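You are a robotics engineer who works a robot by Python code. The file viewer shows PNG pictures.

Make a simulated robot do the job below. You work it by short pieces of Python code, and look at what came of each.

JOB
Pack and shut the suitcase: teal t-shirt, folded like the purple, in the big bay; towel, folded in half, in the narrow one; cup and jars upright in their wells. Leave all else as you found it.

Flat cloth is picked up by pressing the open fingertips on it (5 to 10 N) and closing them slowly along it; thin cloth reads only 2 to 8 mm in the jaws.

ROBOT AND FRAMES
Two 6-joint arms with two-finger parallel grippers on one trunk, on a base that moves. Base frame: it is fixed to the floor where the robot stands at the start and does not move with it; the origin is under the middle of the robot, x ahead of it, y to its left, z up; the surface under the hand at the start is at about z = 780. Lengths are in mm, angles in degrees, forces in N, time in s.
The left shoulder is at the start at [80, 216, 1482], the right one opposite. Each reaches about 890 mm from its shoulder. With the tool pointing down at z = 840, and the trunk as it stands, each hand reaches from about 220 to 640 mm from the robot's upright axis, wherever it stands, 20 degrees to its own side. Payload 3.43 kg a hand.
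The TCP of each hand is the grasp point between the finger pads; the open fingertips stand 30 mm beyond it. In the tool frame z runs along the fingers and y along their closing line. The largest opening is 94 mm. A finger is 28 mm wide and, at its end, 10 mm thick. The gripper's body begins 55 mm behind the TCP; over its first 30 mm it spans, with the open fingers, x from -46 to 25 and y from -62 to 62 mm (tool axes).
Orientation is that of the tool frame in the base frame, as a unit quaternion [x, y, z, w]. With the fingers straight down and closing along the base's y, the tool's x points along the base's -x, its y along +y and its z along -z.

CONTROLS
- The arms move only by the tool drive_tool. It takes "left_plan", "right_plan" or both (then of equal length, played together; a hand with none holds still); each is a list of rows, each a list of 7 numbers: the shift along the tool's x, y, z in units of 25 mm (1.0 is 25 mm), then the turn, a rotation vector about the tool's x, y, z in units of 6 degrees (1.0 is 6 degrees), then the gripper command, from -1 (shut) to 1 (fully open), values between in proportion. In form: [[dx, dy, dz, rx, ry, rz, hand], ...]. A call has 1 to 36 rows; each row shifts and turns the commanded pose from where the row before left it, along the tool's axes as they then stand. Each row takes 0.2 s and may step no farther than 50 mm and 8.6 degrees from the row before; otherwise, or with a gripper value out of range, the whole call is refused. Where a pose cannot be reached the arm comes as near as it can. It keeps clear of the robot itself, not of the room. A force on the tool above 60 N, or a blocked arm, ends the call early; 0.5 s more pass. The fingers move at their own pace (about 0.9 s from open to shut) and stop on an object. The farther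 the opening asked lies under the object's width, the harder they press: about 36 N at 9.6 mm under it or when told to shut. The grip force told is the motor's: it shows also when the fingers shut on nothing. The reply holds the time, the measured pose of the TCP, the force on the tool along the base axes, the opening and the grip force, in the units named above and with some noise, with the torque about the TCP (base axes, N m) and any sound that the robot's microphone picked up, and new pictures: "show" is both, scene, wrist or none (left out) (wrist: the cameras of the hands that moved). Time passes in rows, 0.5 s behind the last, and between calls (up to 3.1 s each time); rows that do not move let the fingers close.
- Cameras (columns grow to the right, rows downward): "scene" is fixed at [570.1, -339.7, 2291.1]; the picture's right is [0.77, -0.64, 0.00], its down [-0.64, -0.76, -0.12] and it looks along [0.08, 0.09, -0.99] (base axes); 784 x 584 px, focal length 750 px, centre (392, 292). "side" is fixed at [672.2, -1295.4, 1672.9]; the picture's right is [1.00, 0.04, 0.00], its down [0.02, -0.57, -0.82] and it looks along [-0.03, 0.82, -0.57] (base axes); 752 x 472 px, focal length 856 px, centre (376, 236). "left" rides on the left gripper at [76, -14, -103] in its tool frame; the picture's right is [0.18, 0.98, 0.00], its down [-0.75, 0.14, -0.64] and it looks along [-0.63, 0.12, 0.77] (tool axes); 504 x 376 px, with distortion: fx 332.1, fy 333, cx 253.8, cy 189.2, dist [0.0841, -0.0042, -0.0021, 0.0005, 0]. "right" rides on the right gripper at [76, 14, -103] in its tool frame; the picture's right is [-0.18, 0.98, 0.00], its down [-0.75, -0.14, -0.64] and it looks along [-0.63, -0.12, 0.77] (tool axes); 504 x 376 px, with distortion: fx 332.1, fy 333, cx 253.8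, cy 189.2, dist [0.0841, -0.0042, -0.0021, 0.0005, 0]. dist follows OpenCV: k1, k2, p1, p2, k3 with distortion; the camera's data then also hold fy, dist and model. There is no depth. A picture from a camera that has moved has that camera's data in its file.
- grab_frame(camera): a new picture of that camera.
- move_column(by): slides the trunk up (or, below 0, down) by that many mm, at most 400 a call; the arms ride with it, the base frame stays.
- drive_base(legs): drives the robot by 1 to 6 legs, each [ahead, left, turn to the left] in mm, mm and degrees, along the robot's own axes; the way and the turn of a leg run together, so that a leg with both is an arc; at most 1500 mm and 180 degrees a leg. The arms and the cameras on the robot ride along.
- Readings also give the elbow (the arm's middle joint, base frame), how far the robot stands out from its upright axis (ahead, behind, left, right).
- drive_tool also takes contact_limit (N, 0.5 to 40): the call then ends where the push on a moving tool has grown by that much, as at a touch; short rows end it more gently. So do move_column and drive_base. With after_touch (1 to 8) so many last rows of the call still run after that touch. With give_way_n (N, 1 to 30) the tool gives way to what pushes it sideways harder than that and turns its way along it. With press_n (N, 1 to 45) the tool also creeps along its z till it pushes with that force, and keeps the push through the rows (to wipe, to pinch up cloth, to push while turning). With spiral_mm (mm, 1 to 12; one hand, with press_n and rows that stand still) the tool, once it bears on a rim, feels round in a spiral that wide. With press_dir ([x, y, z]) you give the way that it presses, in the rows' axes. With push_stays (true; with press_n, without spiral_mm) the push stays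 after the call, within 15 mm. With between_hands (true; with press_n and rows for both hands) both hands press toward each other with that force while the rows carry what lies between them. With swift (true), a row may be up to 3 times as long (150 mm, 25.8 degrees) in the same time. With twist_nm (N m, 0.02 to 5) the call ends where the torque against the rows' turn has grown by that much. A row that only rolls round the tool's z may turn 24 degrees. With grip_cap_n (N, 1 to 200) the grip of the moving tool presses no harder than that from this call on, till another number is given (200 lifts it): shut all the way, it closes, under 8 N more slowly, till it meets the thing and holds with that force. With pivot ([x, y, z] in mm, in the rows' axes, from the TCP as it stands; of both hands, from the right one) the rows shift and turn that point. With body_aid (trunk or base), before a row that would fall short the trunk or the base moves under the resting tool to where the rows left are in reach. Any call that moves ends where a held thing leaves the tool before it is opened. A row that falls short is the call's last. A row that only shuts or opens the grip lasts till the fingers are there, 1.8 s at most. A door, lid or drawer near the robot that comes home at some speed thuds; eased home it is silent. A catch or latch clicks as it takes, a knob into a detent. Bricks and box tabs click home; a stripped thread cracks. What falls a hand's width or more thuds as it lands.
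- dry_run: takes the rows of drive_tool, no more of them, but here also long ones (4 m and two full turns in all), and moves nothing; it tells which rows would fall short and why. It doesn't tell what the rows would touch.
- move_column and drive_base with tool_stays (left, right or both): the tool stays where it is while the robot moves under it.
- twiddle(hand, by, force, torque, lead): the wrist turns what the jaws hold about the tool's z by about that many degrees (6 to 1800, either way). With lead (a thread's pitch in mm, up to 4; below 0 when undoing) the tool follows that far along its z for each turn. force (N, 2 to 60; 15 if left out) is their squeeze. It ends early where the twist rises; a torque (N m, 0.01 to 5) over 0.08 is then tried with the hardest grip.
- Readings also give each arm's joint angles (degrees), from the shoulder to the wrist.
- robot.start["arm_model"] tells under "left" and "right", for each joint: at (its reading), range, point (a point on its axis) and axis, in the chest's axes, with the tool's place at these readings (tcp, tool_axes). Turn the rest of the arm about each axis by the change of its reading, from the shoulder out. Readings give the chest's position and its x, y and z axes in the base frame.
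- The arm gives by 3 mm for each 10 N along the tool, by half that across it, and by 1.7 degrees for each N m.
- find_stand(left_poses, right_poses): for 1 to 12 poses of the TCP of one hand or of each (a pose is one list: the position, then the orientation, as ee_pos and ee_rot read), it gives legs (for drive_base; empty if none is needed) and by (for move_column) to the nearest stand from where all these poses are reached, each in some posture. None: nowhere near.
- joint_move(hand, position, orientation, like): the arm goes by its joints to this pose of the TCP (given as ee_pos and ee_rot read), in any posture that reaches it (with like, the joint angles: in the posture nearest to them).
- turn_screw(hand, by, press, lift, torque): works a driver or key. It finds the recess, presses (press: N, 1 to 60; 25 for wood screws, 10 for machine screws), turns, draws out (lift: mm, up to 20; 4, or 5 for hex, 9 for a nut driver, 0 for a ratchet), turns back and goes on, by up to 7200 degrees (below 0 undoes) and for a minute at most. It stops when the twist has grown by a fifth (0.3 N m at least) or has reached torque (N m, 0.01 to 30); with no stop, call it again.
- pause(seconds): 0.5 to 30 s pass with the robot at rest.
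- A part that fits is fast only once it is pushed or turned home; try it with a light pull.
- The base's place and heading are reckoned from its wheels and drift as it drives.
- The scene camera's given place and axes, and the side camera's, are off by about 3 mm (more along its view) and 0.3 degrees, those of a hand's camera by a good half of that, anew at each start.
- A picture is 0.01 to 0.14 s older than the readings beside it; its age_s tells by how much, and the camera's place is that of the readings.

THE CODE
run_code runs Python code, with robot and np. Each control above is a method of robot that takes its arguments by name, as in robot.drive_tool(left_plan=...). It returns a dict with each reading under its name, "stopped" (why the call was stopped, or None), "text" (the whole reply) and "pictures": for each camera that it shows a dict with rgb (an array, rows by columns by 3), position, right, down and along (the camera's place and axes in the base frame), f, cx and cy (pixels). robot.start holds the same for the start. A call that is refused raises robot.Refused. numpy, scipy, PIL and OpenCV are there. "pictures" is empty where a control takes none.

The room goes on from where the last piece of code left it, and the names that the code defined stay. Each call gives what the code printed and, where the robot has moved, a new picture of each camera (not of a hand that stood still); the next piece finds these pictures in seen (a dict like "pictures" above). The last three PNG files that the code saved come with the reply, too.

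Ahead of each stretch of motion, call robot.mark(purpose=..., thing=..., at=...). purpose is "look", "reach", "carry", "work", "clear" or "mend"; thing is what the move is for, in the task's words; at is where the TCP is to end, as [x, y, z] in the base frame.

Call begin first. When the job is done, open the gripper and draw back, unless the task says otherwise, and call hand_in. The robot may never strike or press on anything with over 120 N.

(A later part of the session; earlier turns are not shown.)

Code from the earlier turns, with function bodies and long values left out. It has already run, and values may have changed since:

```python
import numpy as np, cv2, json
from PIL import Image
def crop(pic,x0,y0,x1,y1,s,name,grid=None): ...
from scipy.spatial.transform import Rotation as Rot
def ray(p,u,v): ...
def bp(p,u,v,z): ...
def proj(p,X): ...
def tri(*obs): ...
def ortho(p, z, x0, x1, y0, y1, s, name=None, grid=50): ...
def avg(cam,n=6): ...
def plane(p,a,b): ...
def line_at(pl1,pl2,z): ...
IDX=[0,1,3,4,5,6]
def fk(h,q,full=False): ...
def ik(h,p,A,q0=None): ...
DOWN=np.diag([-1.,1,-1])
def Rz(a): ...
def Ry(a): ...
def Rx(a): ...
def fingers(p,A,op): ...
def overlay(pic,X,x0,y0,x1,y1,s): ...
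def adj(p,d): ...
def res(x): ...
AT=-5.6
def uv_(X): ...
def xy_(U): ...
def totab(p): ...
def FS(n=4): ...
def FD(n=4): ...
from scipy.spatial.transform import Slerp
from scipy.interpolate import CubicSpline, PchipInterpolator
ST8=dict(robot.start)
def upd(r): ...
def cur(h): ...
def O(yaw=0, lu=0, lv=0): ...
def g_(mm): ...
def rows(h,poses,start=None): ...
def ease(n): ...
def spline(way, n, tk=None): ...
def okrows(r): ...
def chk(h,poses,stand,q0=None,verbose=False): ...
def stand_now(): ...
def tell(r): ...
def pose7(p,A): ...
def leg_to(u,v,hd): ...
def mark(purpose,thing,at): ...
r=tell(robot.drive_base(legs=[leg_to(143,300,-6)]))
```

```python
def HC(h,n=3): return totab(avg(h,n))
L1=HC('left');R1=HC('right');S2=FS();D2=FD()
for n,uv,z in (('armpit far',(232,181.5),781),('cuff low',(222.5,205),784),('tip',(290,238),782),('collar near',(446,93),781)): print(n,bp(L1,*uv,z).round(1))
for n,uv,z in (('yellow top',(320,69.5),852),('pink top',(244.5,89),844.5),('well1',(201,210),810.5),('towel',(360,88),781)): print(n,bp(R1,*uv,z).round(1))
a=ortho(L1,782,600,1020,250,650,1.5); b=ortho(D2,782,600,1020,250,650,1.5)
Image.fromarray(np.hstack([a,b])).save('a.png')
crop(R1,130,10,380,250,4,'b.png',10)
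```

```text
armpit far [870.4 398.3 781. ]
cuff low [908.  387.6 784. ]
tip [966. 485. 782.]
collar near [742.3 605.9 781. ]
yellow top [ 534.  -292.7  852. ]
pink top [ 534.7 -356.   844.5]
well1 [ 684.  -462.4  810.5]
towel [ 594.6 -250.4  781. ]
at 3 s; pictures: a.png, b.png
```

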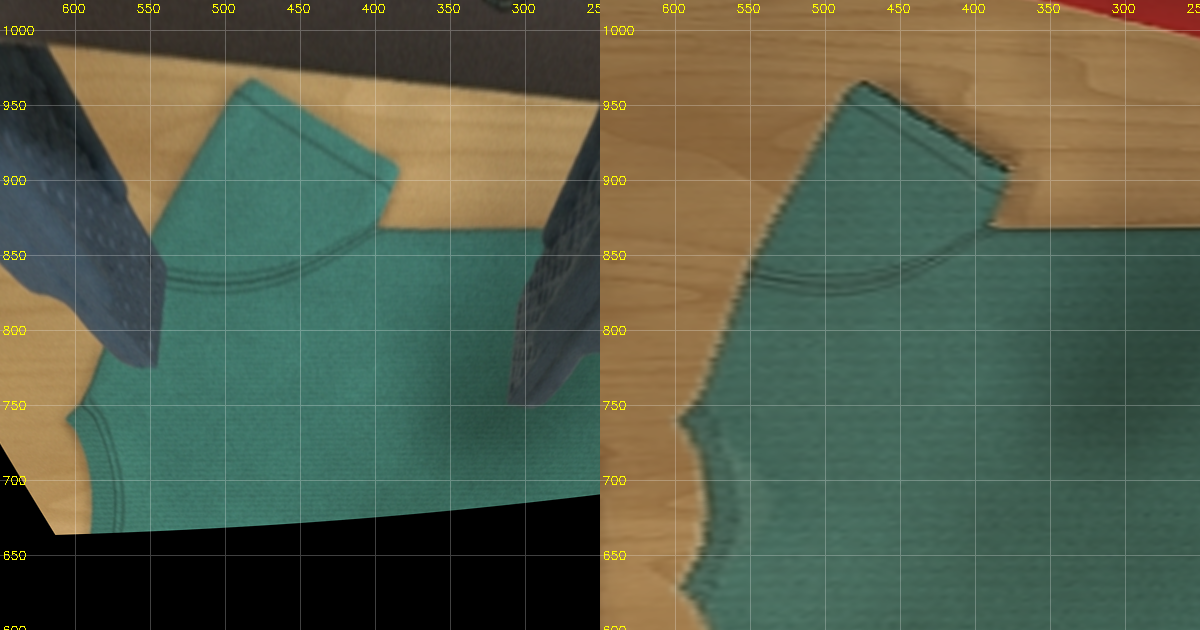

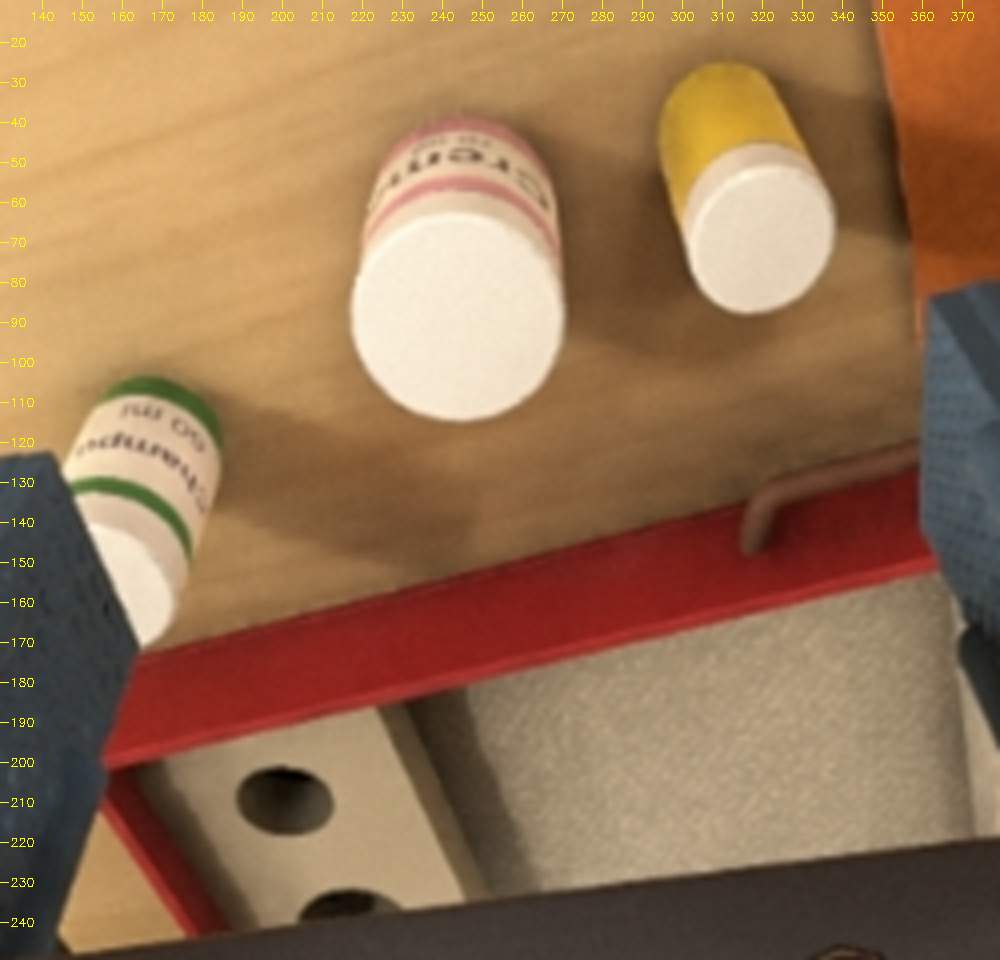

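```python
OFF=np.array([2.,6.,0.])
def cur(h): return uv_(ST8[h+'_ee_pos'])-OFF, Rz(-AT)@Rot.from_quat(ST8[h+'_ee_rot']).as_matrix()
def stand_now():
    c=uv_(ST8['chest position'])-OFF; ax=ST8['chest axes'][0]; return tuple(float(a) for a in (c[0],c[1],np.degrees(np.arctan2(ax[1],ax[0]))-AT,c[2]))
def HC(h,n=3):
    q=totab(avg(h,n)); q['position']=q['position']-OFF; return q
G={'left':1.,'right':1.}
def plan2(L=None,R=None,n=None,tk=None,nmin=3):
    for k in ([n] if n else range(nmin,37)):
        out={};ps={}
        for h,w in(('left',L),('right',R)):
            if w is None: continue
            ps[h]=spline([(*cur(h),G[h])]+list(w),k,tk); out[h+'_plan']=rows(h,ps[h])
        if all(okrows(r) for r in out.values()): break
    return out,ps
def dry(pl):
    r=robot.dry_run(**pl); print(len(list(pl.values())[0]),'rows; dry:',r['text']); return r
def go(pl,**kw):
    r=robot.drive_tool(**pl,**kw)
    for k,v in pl.items(): G[k[:-5]]=v[-1][6]
    return tell(r)
pl_,ps=plan2(L=[((470,465,900),O(-80),g_(44)),((438,468,830),O(-90),g_(40))],R=[((522,75,925),O(78),g_(40)),((527,112,880),O(90),g_(32)),((527,114,830),O(90),g_(32))],nmin=20)
dry(pl_)
for p,A,g in ps['right'][-8:]: print(p.round())
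```

```text
20 rows; dry: every row is in reach
[518.  34. 945.]
[520.  58. 934.]
[523.  80. 922.]
[525. 101. 904.]
[527. 112. 883.]
[527. 113. 863.]
[527. 114. 844.]
[527. 114. 830.]
at 3 s; pictures: scene, side
```

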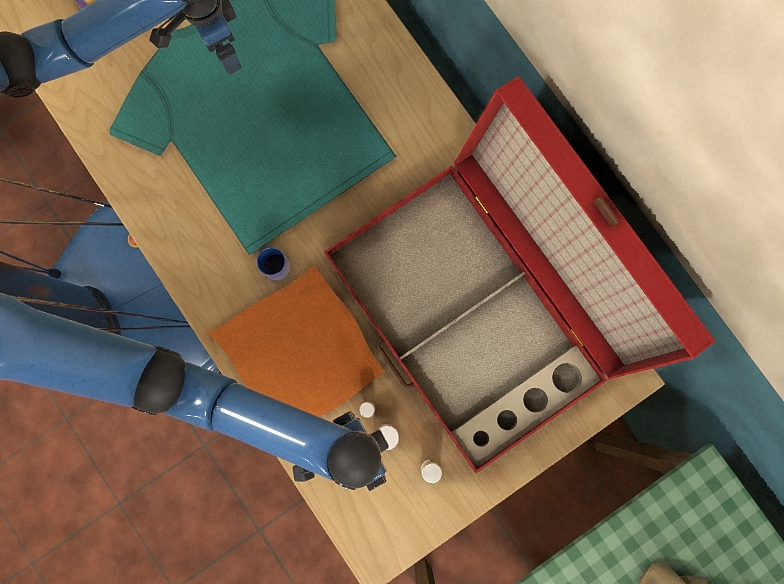

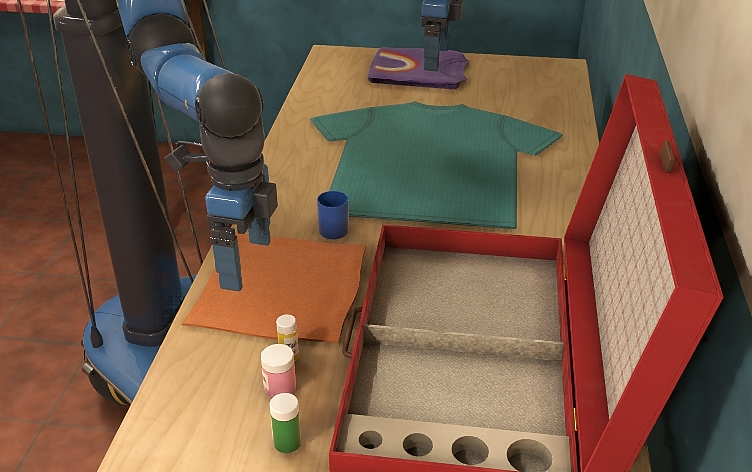

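```python
mark('reach','teal t-shirt',(438,468,812))
go(pl_)
def fov(h,zs=(783,),name=None,s=2):
    pic=HC(h); p,A=cur(h); op=ST8[h+'_opening']; F=fingers(p,A,op)
    im=cv2.resize(pic['rgb'],None,fx=s,fy=s,interpolation=cv2.INTER_CUBIC)
    for z in zs:
        Fz=F+np.outer((z-F[:,2])/A[2,2],A[:,2])
        for k in(0,4):
            q=((proj(pic,Fz[[k,k+1,k+3,k+2]])+.5)*s).astype(np.int32); cv2.polylines(im,[q],True,(255,0,0),1)
    if name: Image.fromarray(im).save(name)
    return pic,im
La,a=fov('left');Ra,b=fov('right')
Image.fromarray(np.vstack([a[:480],b[:480]])).save('a.png')
```

```text
stopped: None clock 7.5
  left [436.7 466.9 830.6] z-axis [-0.     0.003 -1.   ] y [ 1.  0. -0.] F [1.9, -1.1, 0.2] open 39.1 grip 0.0
  right [525.9 113.  830.5] z-axis [-0.001  0.001 -1.   ] y [-1. -0.  0.] F [-0.4, -0.7, -0.9] open 31.9 grip 0.1
{"left joints allow a turn about the tool's z of": [90.0, -250.0], "right joints allow a turn about the tool's z of": [250.0, -80.0]}
at 7 s; pictures: scene, right, left, side, a.png
```

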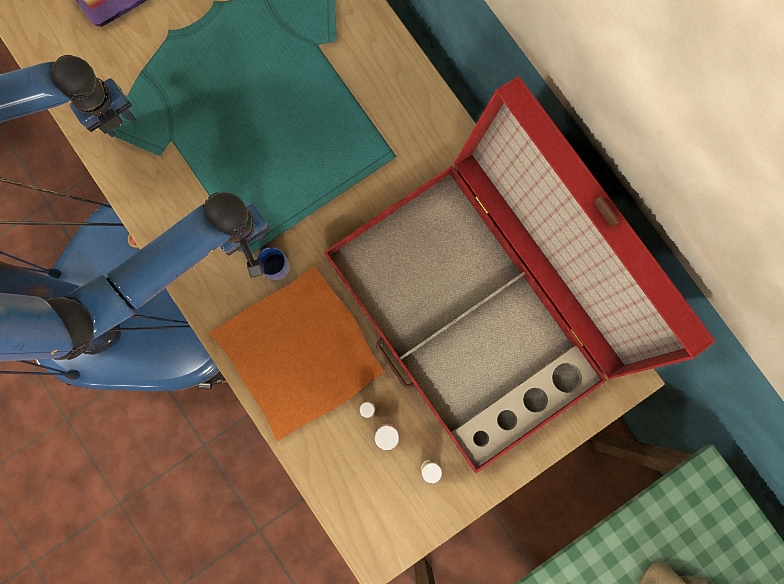

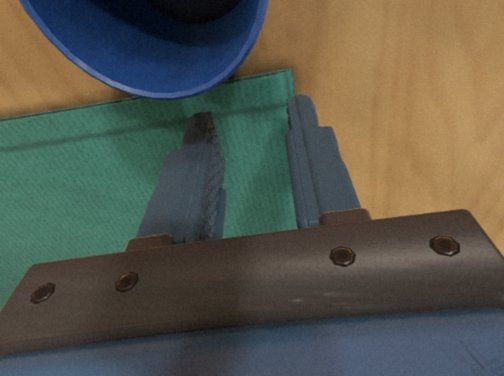

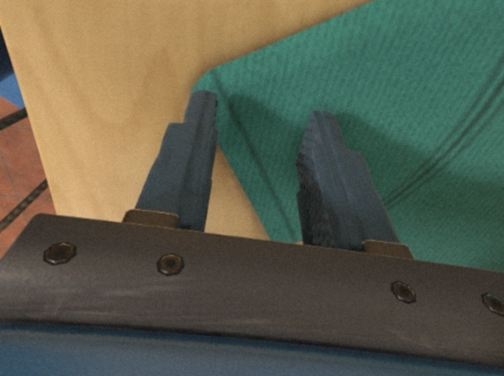

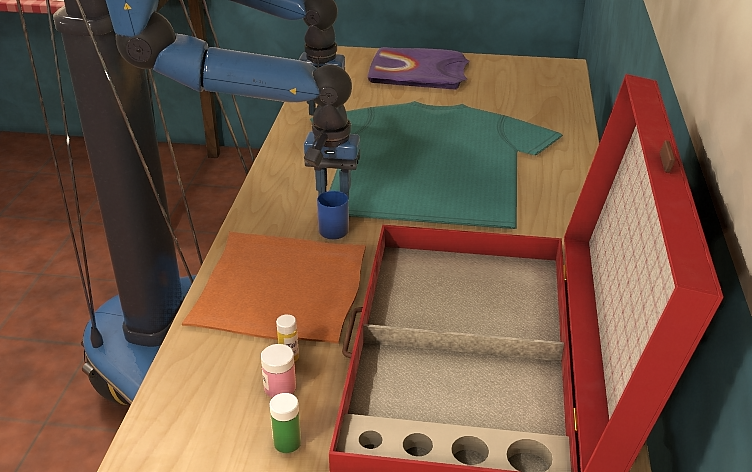

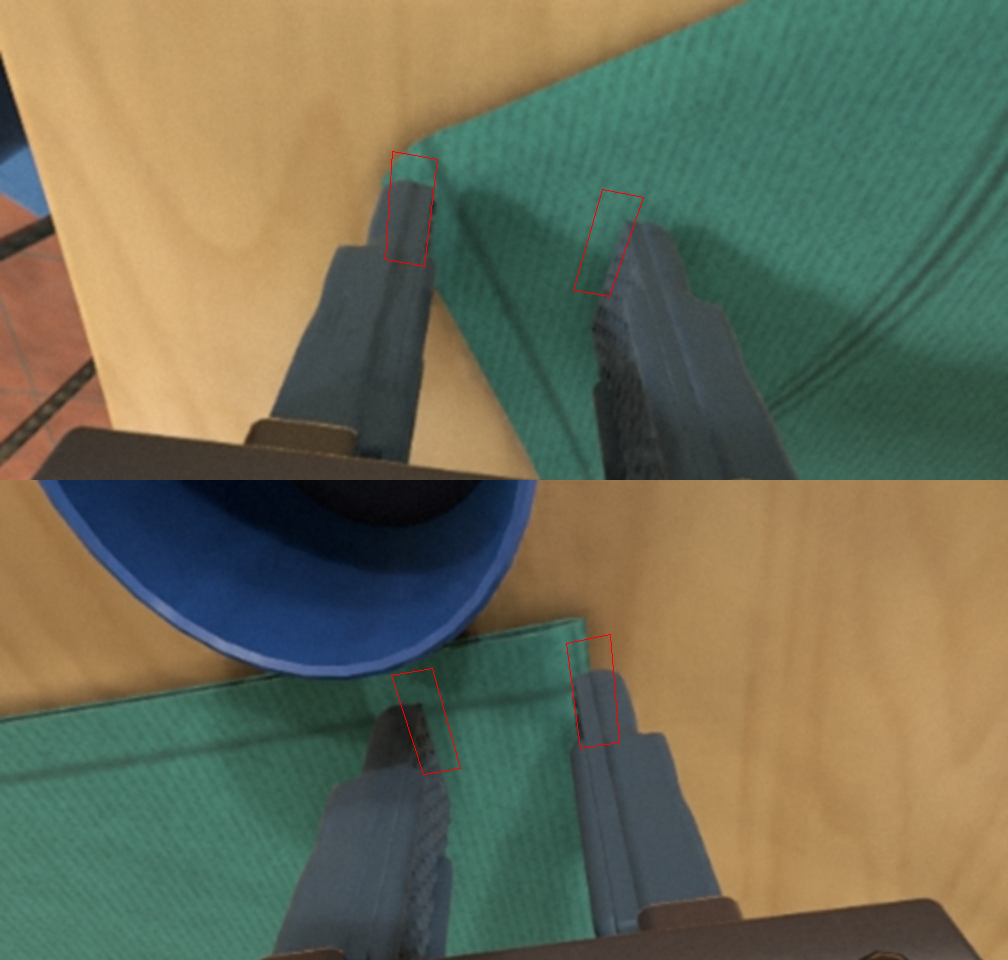

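```python
def pinch(hands,wait=6,ncl=8,press=7,shift=None,**kw):
    pl={}
    for h in hands:
        g0=G[h]; rs=[[0,0,0,0,0,0,g0] for i in range(wait)]
        d=np.zeros(3) if not shift or h not in shift else cur(h)[1].T@np.asarray(shift[h],float)/25/ncl
        rs+=[[float(d[0]),float(d[1]),float(d[2]),0,0,0,float(g0+(-1-g0)*(i+1)/ncl)] for i in range(ncl)]+[[0,0,0,0,0,0,-1]]*2
        pl[h+'_plan']=rs
    return go(pl,press_n=press,**kw)
mark('reach','teal t-shirt',(439,469,810))
go(plan2(L=[((439,469,814),O(-90),g_(40))],R=[((528,114,814),O(90),g_(32))],n=3)[0])
mark('work','teal t-shirt',(439,469,810))
r=pinch(['left','right']); print(r['text'])
```

```text
stopped: None clock 8.5
  left [438.9 469.  814.5] z-axis [-0.001  0.001 -1.   ] y [ 1.  0. -0.] F [2.5, -1.3, 0.1] open 39.1 grip 0.0
  right [528.3 114.3 814.4] z-axis [-0.     0.003 -1.   ] y [-1. -0.  0.] F [0.9, -1.9, -0.9] open 31.9 grip 0.1
{"left joints allow a turn about the tool's z of": [90.0, -250.0], "right joints allow a turn about the tool's z of": [250.0, -80.0]}
stopped: None clock 17.8
  left [439.7 469.3 812.5] z-axis [ 0.003 -0.006 -1.   ] y [ 1. -0.  0.] F [1.7, -0.6, 6.0] open 4.2 grip 26.9
  right [528.8 114.5 812.2] z-axis [ 0.008  0.    -1.   ] y [-1.    0.   -0.01] F [0.1, -1.5, 9.8] open 3.8 grip 35.9
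{'left_mean force': [1.94, -2.01, 6.77], 'right_mean force': [1.36, -1.09, 6.62], "left joints allow a turn about the tool's z of": [90.0, -250.0], "right joints allow a turn about the tool's z of": [250.0, -80.0]}
clock: 17.8
left_ee_pos: [486.0, 429.9, 812.5]
left_ee_rot: [0.741, 0.671, -0.001, 0.003]
left_wrist_force: [1.7, -0.6, 6.0]
left_mean force: [1.94, -2.01, 6.77]
left_ft_torque: [0.13, 0.21, -0.11]
left_opening: 4.2
left_gripper_force: 26.9
left_joint angles: [-4.5, -22.0, 0.0, 97.7, 0.2, -75.5, -79.7]
left_elbow: [199.0, 513.0, 1132.0]
right_ee_pos: [540.0, 68.1, 812.2]
right_ee_rot: [-0.671, 0.741, -0.003, 0.003]
right_wrist_force: [0.1, -1.5, 9.8]
right_mean force: [1.36, -1.09, 6.62]
right_ft_torque: [-0.12, 0.03, -0.06]
right_opening: 3.8
right_gripper_force: 35.9
right_joint angles: [-12.5, -1.7, 0.0, 79.9, 0.0, -77.8, -83.4]
right_elbow: [236.0, 63.0, 1118.0]
left joints allow a turn about the tool's z of: [90.0, -250.0]
right joints allow a turn about the tool's z of: [250.0, -80.0]
trunk travel left (down, up): [-813.0, 27.0]
robot x, y, heading: [173.1, 293.3, -11.7]
stands out: [450.0, 400.0, 350.0, 380.0]
chest position: [173.6, 290.6, 1481.4]
chest axes: [[0.9796, -0.201, 0.0008], [0.201, 0.9796, -0.0001], [-0.0008, 0.0002, 1.0]]
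at 18 s; pictures: scene, right, left, side
```

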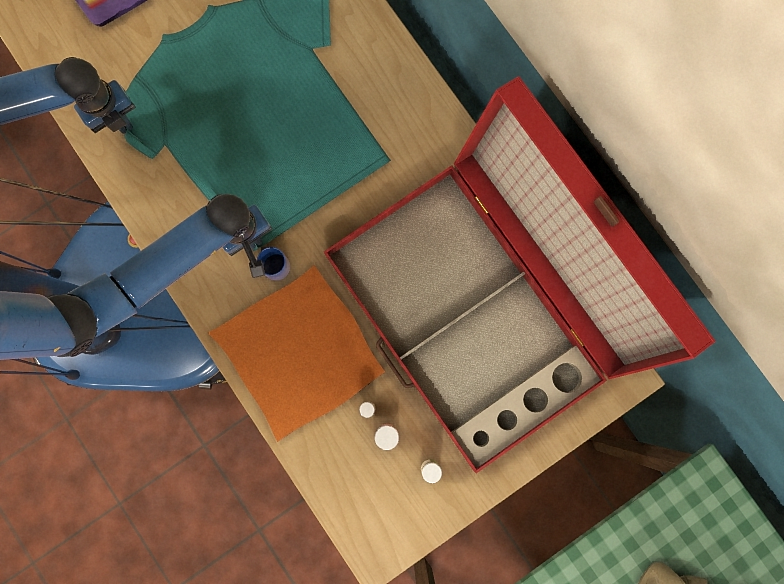

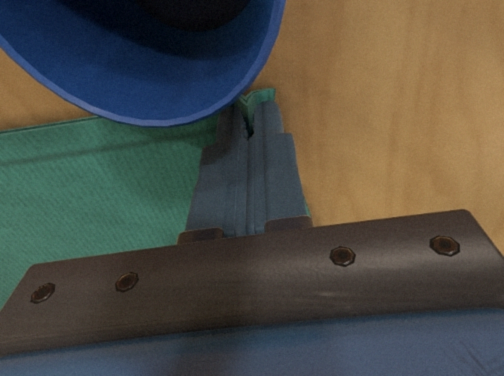

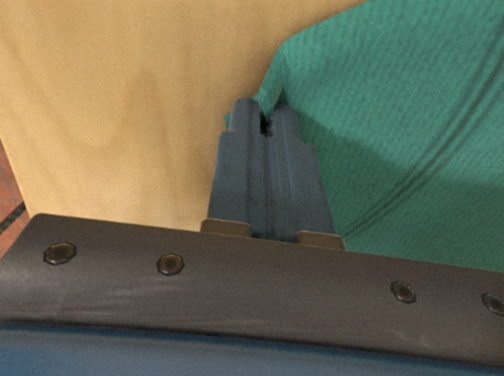

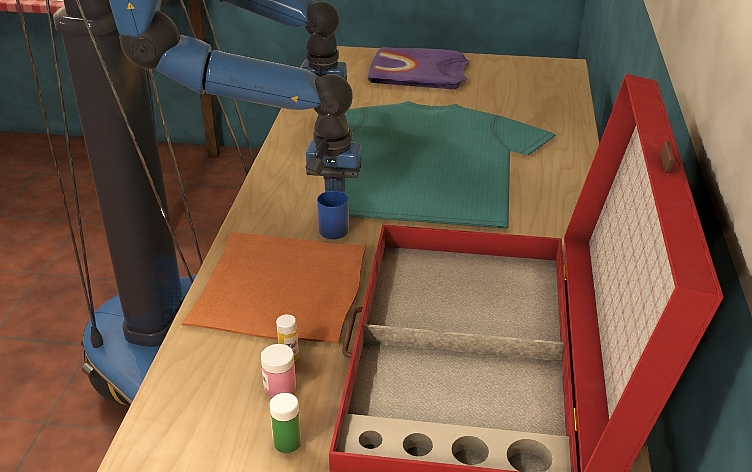

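```python
mark('work','teal t-shirt',(390,469,826))
go(plan2(L=[((430,469,822),O(-90),-1),((390,469,826),O(-90),-1)],R=[((519,114.5,822),O(90),-1),((478,114.5,826),O(90),-1)],n=6)[0])
S=FS();D=FD()
a=ortho(S,783,300,1000,20,700,1.2); b=ortho(D,783,300,1000,20,700,1.2)
Image.fromarray(np.hstack([a,b])).save('a.png')
```

```text
stopped: None clock 19.5
  left [389.3 468.8 823.7] z-axis [-0.003 -0.    -1.   ] y [ 1. -0. -0.] F [3.9, -1.0, -0.2] open 3.8 grip 26.6
  right [476.7 114.1 822.9] z-axis [-0.003 -0.    -1.   ] y [-1.  0.  0.] F [1.9, -0.8, -1.8] open 3.8 grip 36.1
{"left joints allow a turn about the tool's z of": [90.0, -240.0], "right joints allow a turn about the tool's z of": [250.0, -90.0]}
at 20 s; pictures: scene, right, left, side, a.png
```

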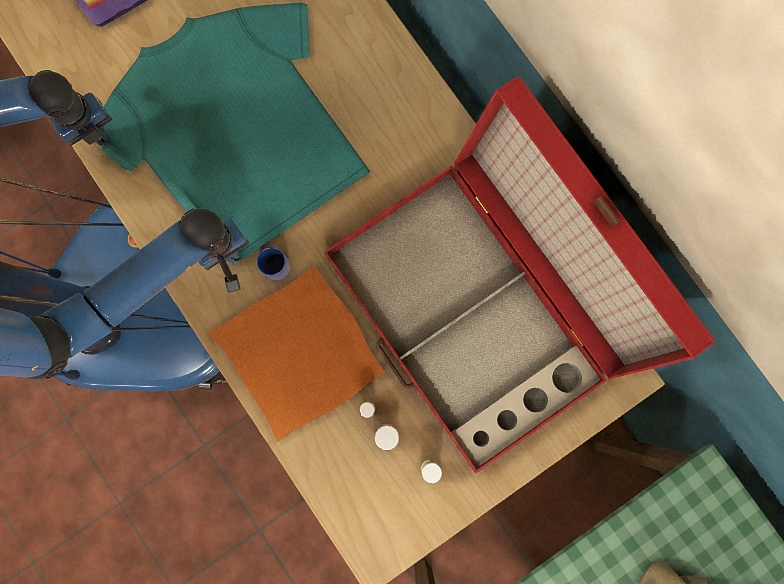

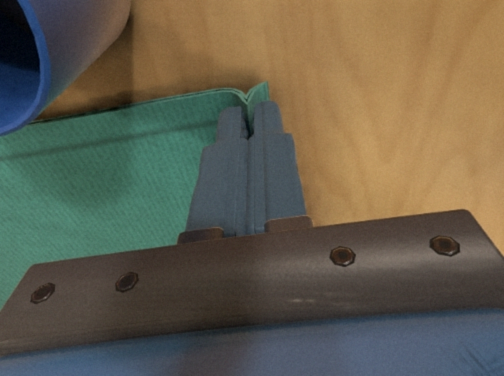

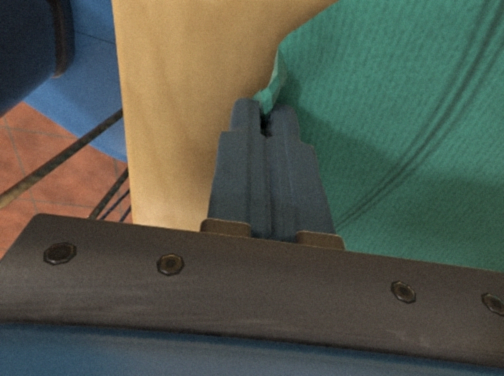

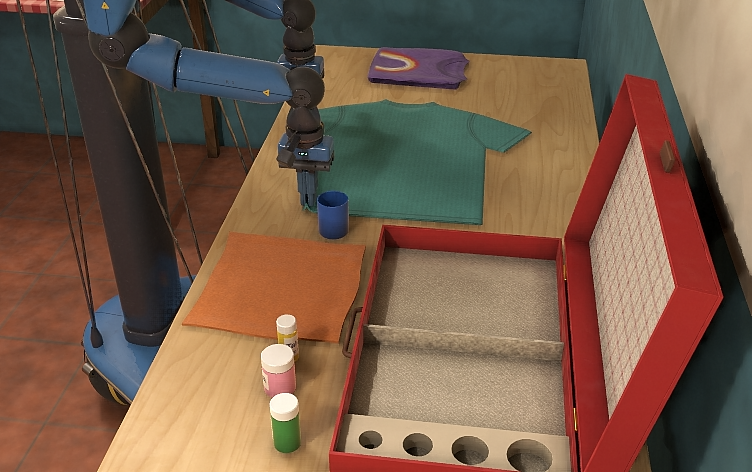

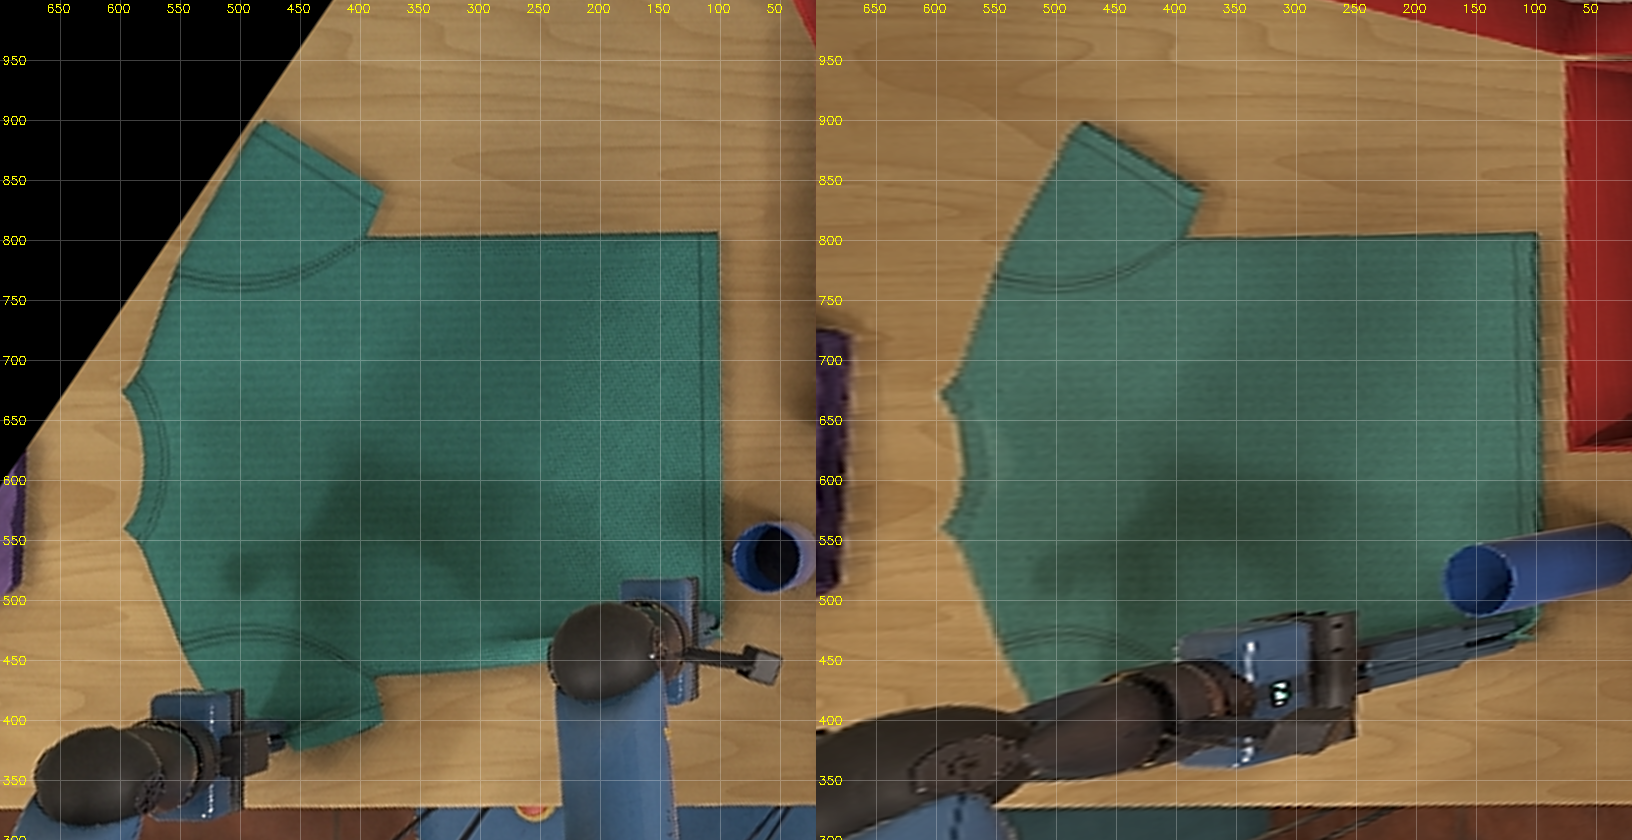

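```python
def tip(h): p,A=cur(h); return p+30*A[:,2]
def arc(h,end,hgt,n,orient,g=-1,skew=0):
    t0=tip(h); end=np.asarray(end,float); out=[]
    for s in ease(n):
        th=np.pi*s; w=(1-np.cos(th))/2
        t=t0+(end-t0)*w+np.array([0,0,hgt*np.sin(th)]); A=orient(s); out.append((t-30*A[:,2],A,g))
    return out
def mk(ps): return {h+'_plan':rows(h,p) for h,p in ps.items()}
ps={'left':arc('left',(648,470,797),100,18,lambda s:O(-90,-15*s)),'right':arc('right',(574,115,797),30,18,lambda s:O(90,-25*s))}
pl_=mk(ps); r=dry(pl_)
if 'every row' in r['text']:
    mark('work','teal t-shirt',ps['left'][-1][0]); go(pl_)
    S=FS();D=FD()
    a=ortho(S,785,400,950,20,700,1.2); b=ortho(D,785,400,950,20,700,1.2)
    Image.fromarray(np.hstack([a,b])).save('a.png')
```

```text
18 rows; dry: every row is in reach
stopped: None clock 23.5
  left [656.2 470.3 825.9] z-axis [-0.256  0.007 -0.967] y [ 0.97  0.   -0.26] F [-0.3, -0.8, 2.2] open 3.8 grip 26.1
  right [588.4 115.5 823.6] z-axis [-0.422  0.001 -0.907] y [-0.91  0.    0.42] F [-0.5, -0.1, 2.2] open 3.8 grip 35.9
{"left joints allow a turn about the tool's z of": [80.0, -250.0], "right joints allow a turn about the tool's z of": [250.0, -80.0]}
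at 24 s; pictures: scene, right, left, side, a.png
```

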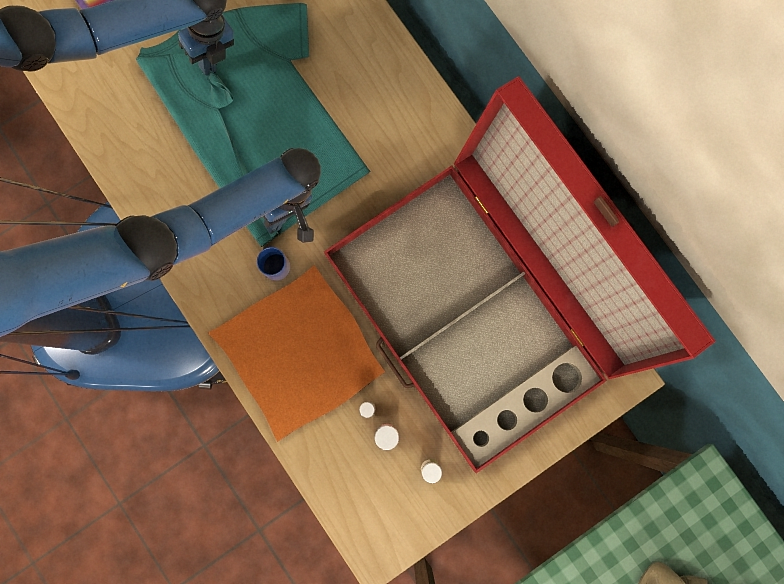

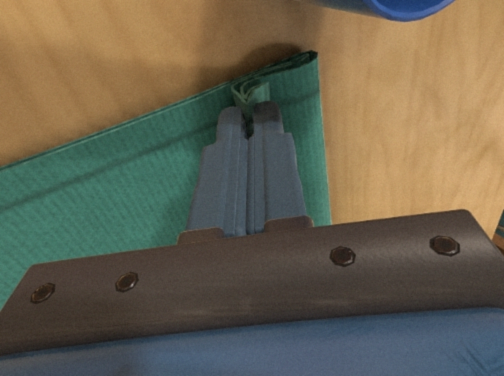

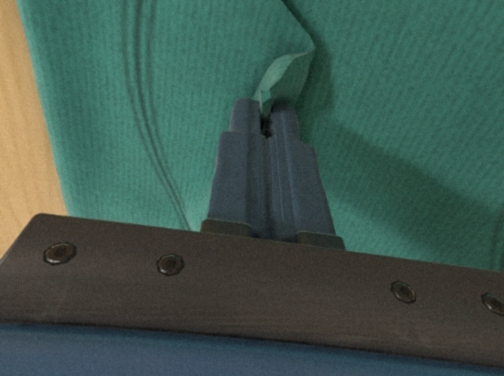

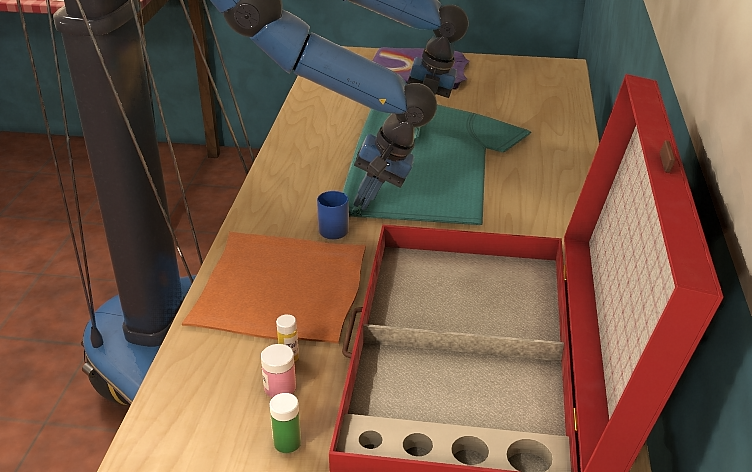

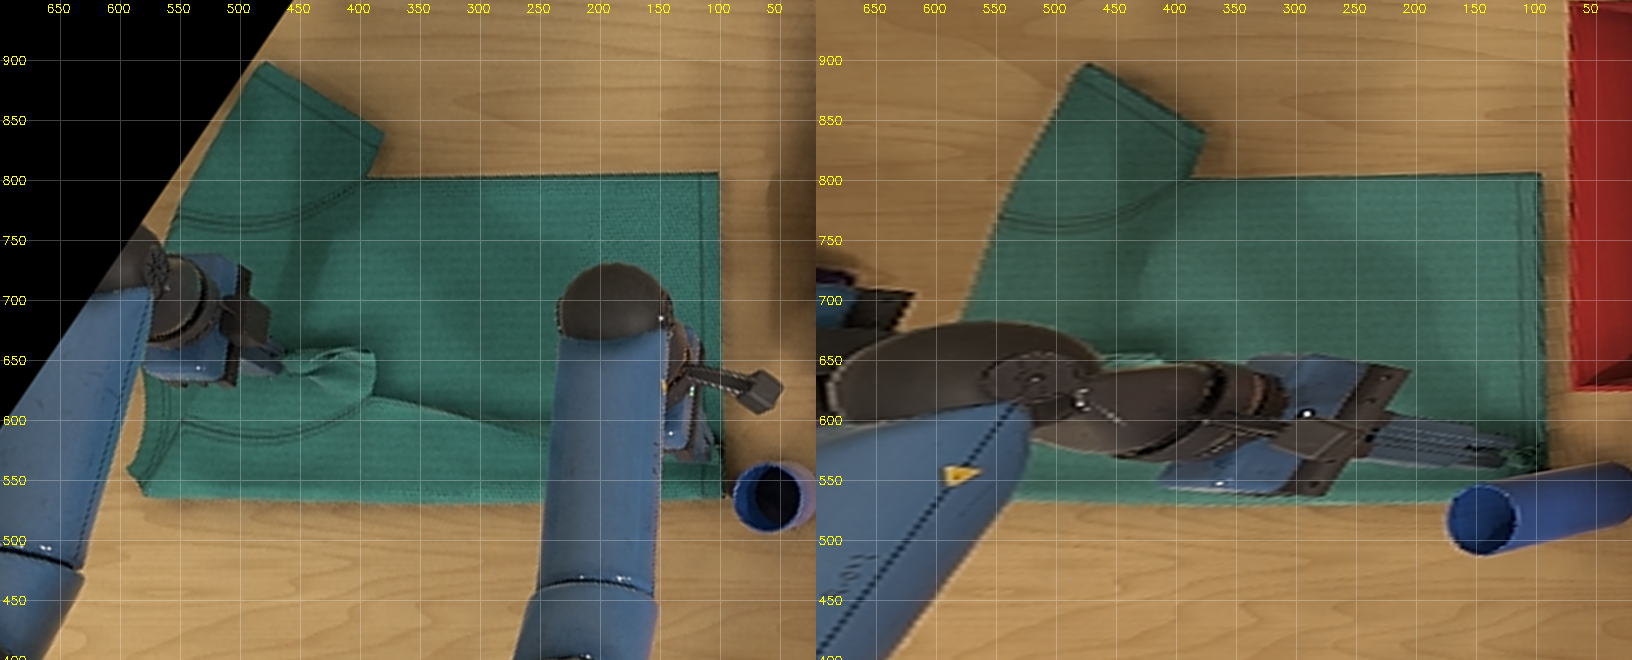

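```python
Ra=HC('right');La=HC('left')
crop(Ra,170,30,350,170,5,'a.png');crop(La,190,0,370,160,5,'b.png');crop(S,130,30,300,260,5,'c.png')
```

```text
at 24 s; pictures: a.png, b.png, c.png
```

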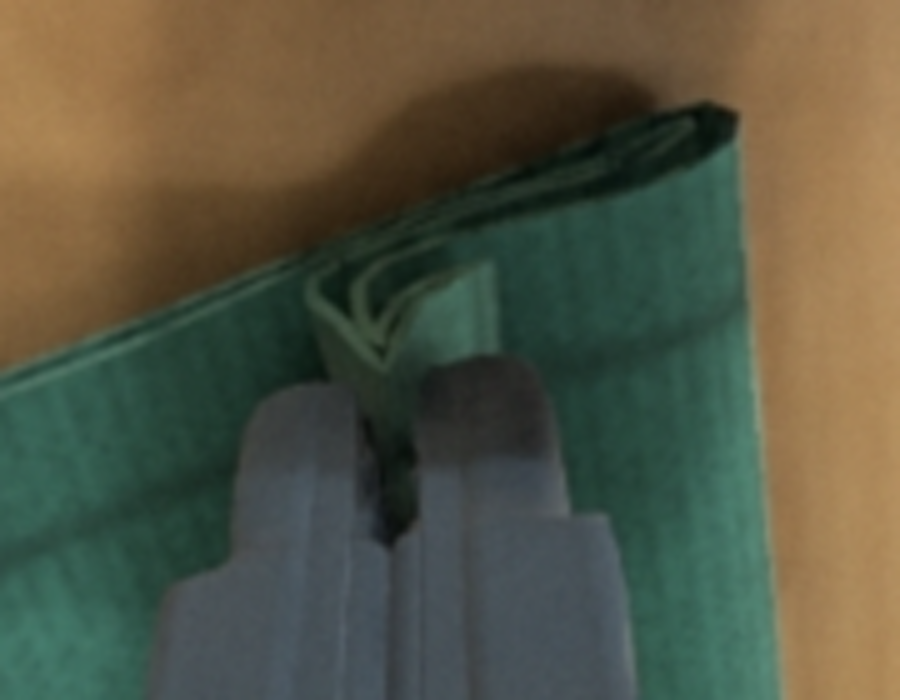

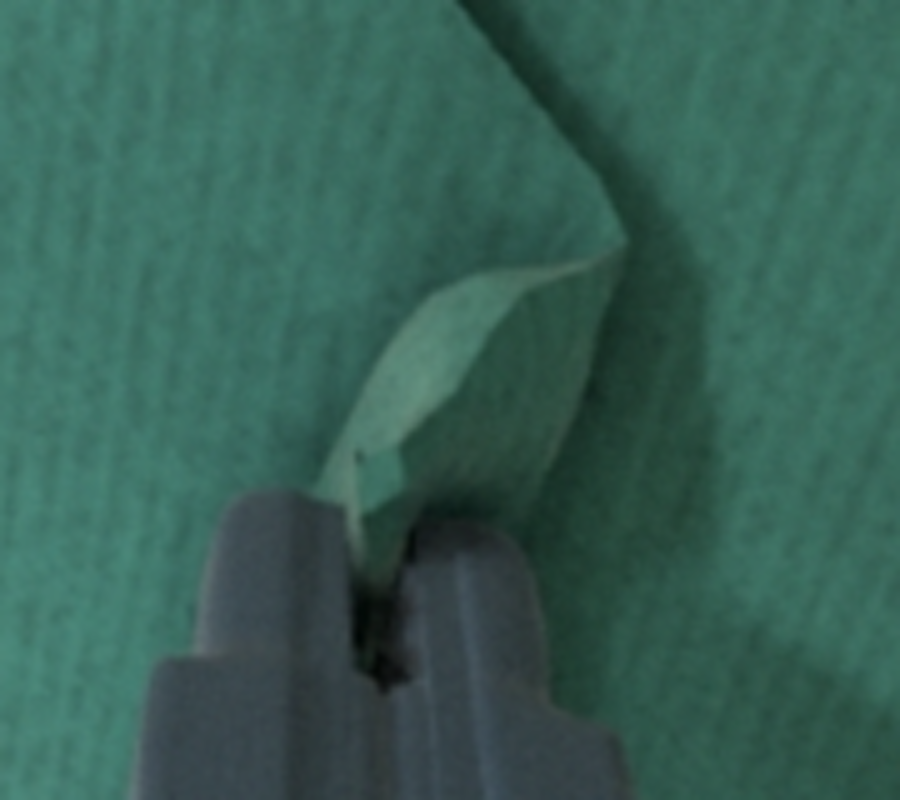

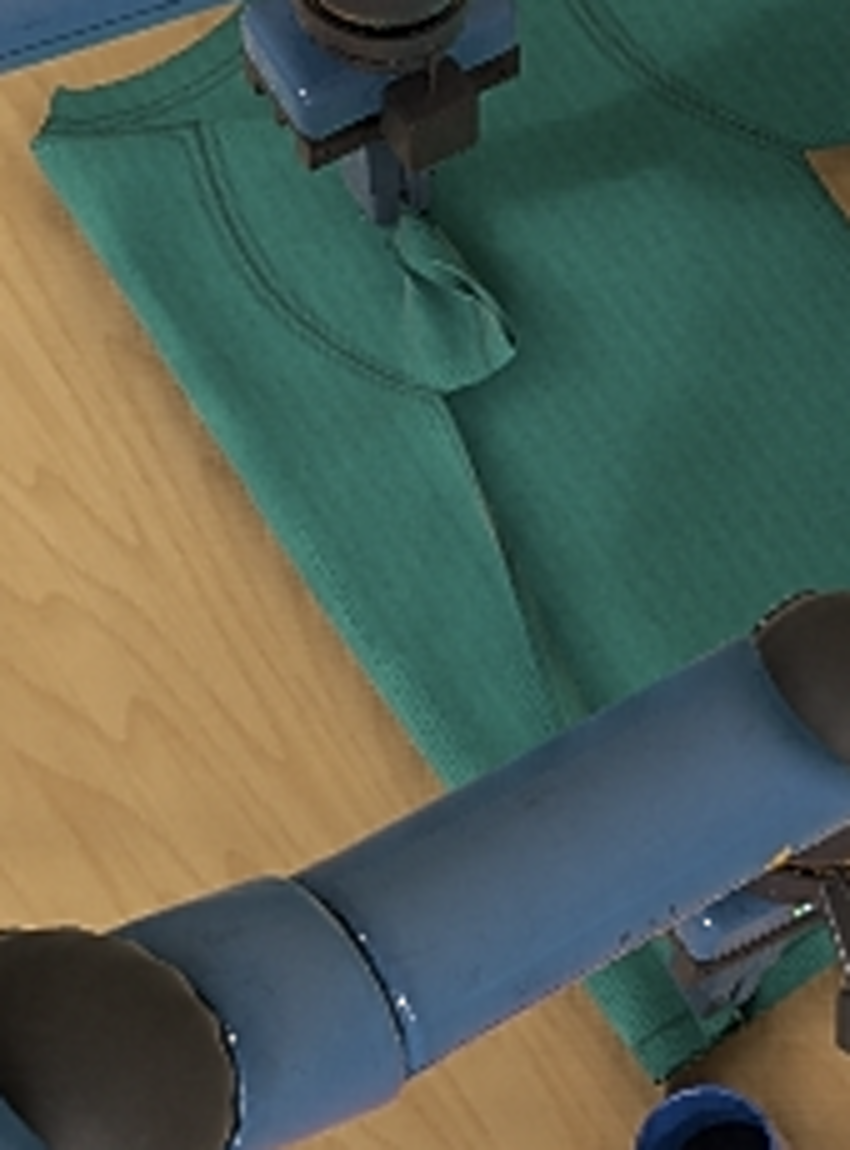

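```python
mark('clear','teal t-shirt',(660,470,832))
go(plan2(L=[((657,470,829),O(-90,-10),g_(30)),((660,470,832),O(-90,-3),g_(44))],R=[((586,115.5,827),O(90,-16),g_(28)),((586,115,831),O(90,-4),g_(40))],n=5)[0])
Ra=HC('right');La=HC('left');S=FS()
crop(S,130,30,300,260,4,'c.png')
```

```text
stopped: None clock 25.8
  left [660.1 470.  832.5] z-axis [-0.054 -0.003 -0.999] y [ 1.    0.   -0.05] F [0.6, -1.2, -1.0] open 44.1 grip 0.1
  right [585.1 115.1 830.8] z-axis [-0.074  0.002 -0.997] y [-1.   -0.01  0.07] F [0.1, -0.4, -2.5] open 40.3 grip 0.0
{"left joints allow a turn about the tool's z of": [80.0, -250.0], "right joints allow a turn about the tool's z of": [250.0, -80.0]}
at 26 s; pictures: scene, right, left, side, c.png
```

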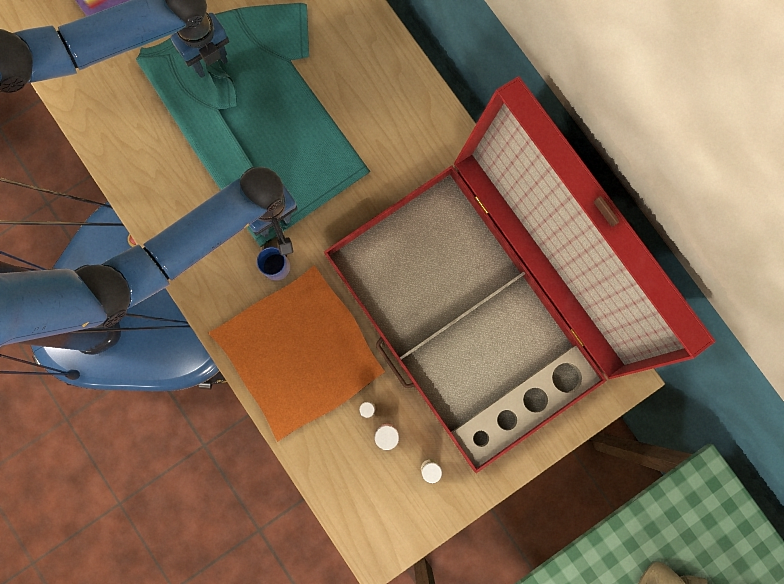

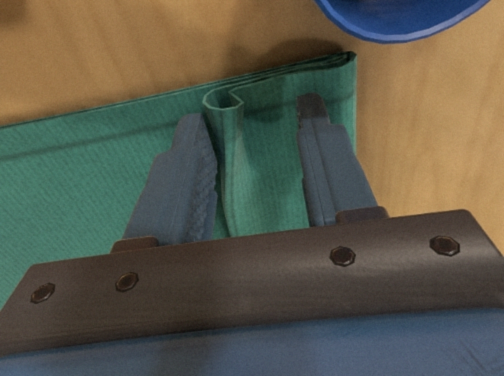

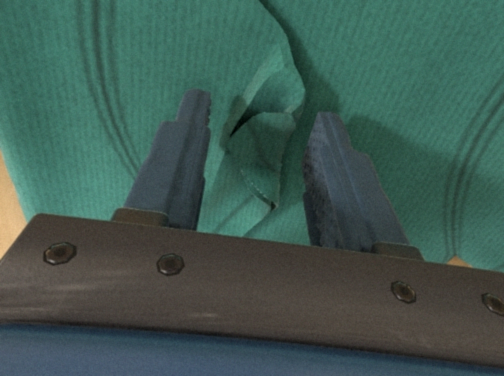

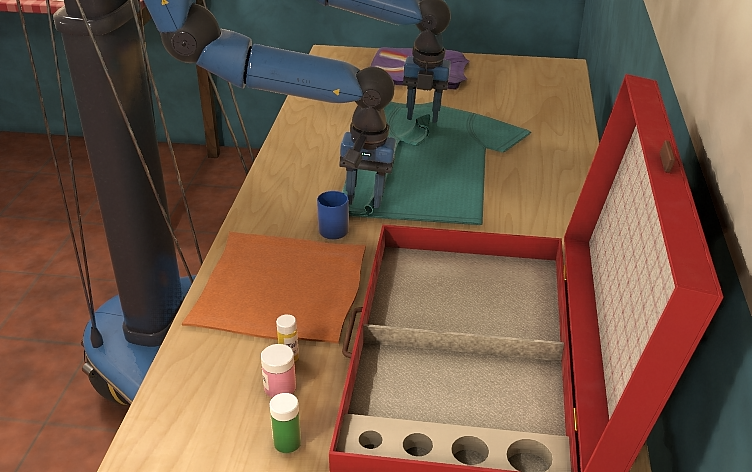

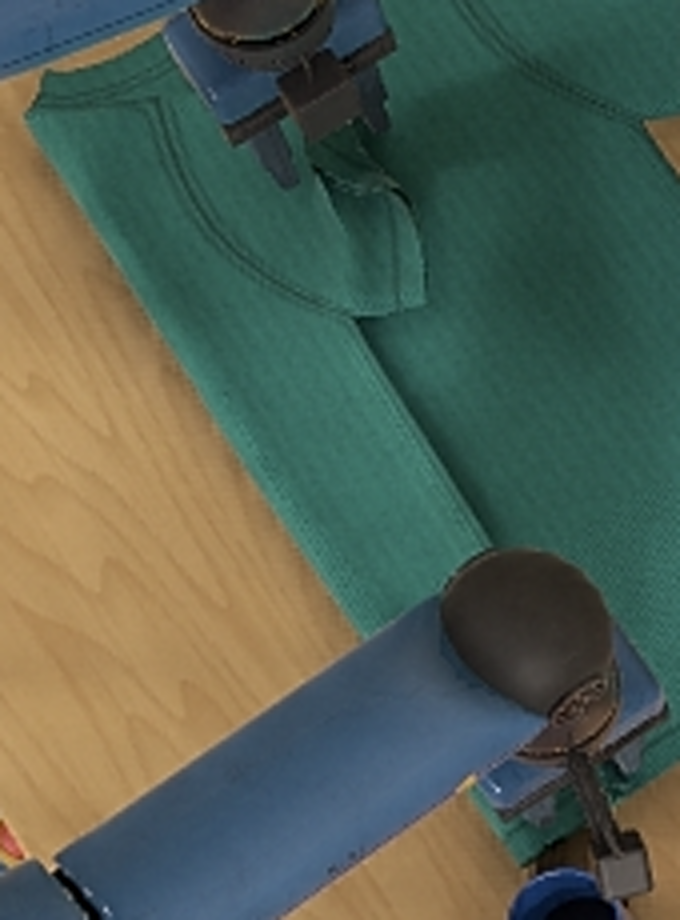

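```python
def lowz(u,v,A,op,z):
    p=np.array([u,v,0.]); p[2]=z-fingers(p,A,op)[:,2].min(); return p
AL=O(-90,10);AR=O(90,10)
Lw=[(lowz(668,471,O(-90,3),44,790),O(-90,3),g_(44)),(lowz(705,473,AL,44,789),AL,g_(44)),(lowz(738,474,AL,44,789.5),AL,g_(44)),(np.array([765,474,845.]),O(-90,14),g_(40))]
Rw=[(lowz(590,115,O(90,2),40,790),O(90,2),g_(40)),(lowz(620,115,AR,40,788.5),AR,g_(40)),(lowz(645,115,AR,40,789),AR,g_(40)),(np.array([680,116,845.]),O(90,8),g_(32))]
pl_,ps=plan2(L=Lw,R=Rw,n=13,tk=[0,.2,.5,.75,1])
r=dry(pl_)
if 'every row' in r['text']:
    mark('work','teal t-shirt',Lw[-1][0]); go(pl_)
    S=FS();crop(S,130,0,380,260,4,'c.png')
```

```text
13 rows; dry: every row is in reach
stopped: None clock 29.0
  left [764.8 473.5 844.2] z-axis [ 0.238  0.002 -0.971] y [0.97 0.   0.24] F [2.0, -2.8, -3.0] open 40.3 grip 0.0
  right [680.3 114.7 845. ] z-axis [ 0.138  0.001 -0.99 ] y [-0.99  0.   -0.14] F [-0.1, 0.2, -2.1] open 32.3 grip 0.0
{"left joints allow a turn about the tool's z of": [80.0, -250.0], "right joints allow a turn about the tool's z of": [250.0, -80.0]}
at 29 s; pictures: scene, right, left, side, c.png
```

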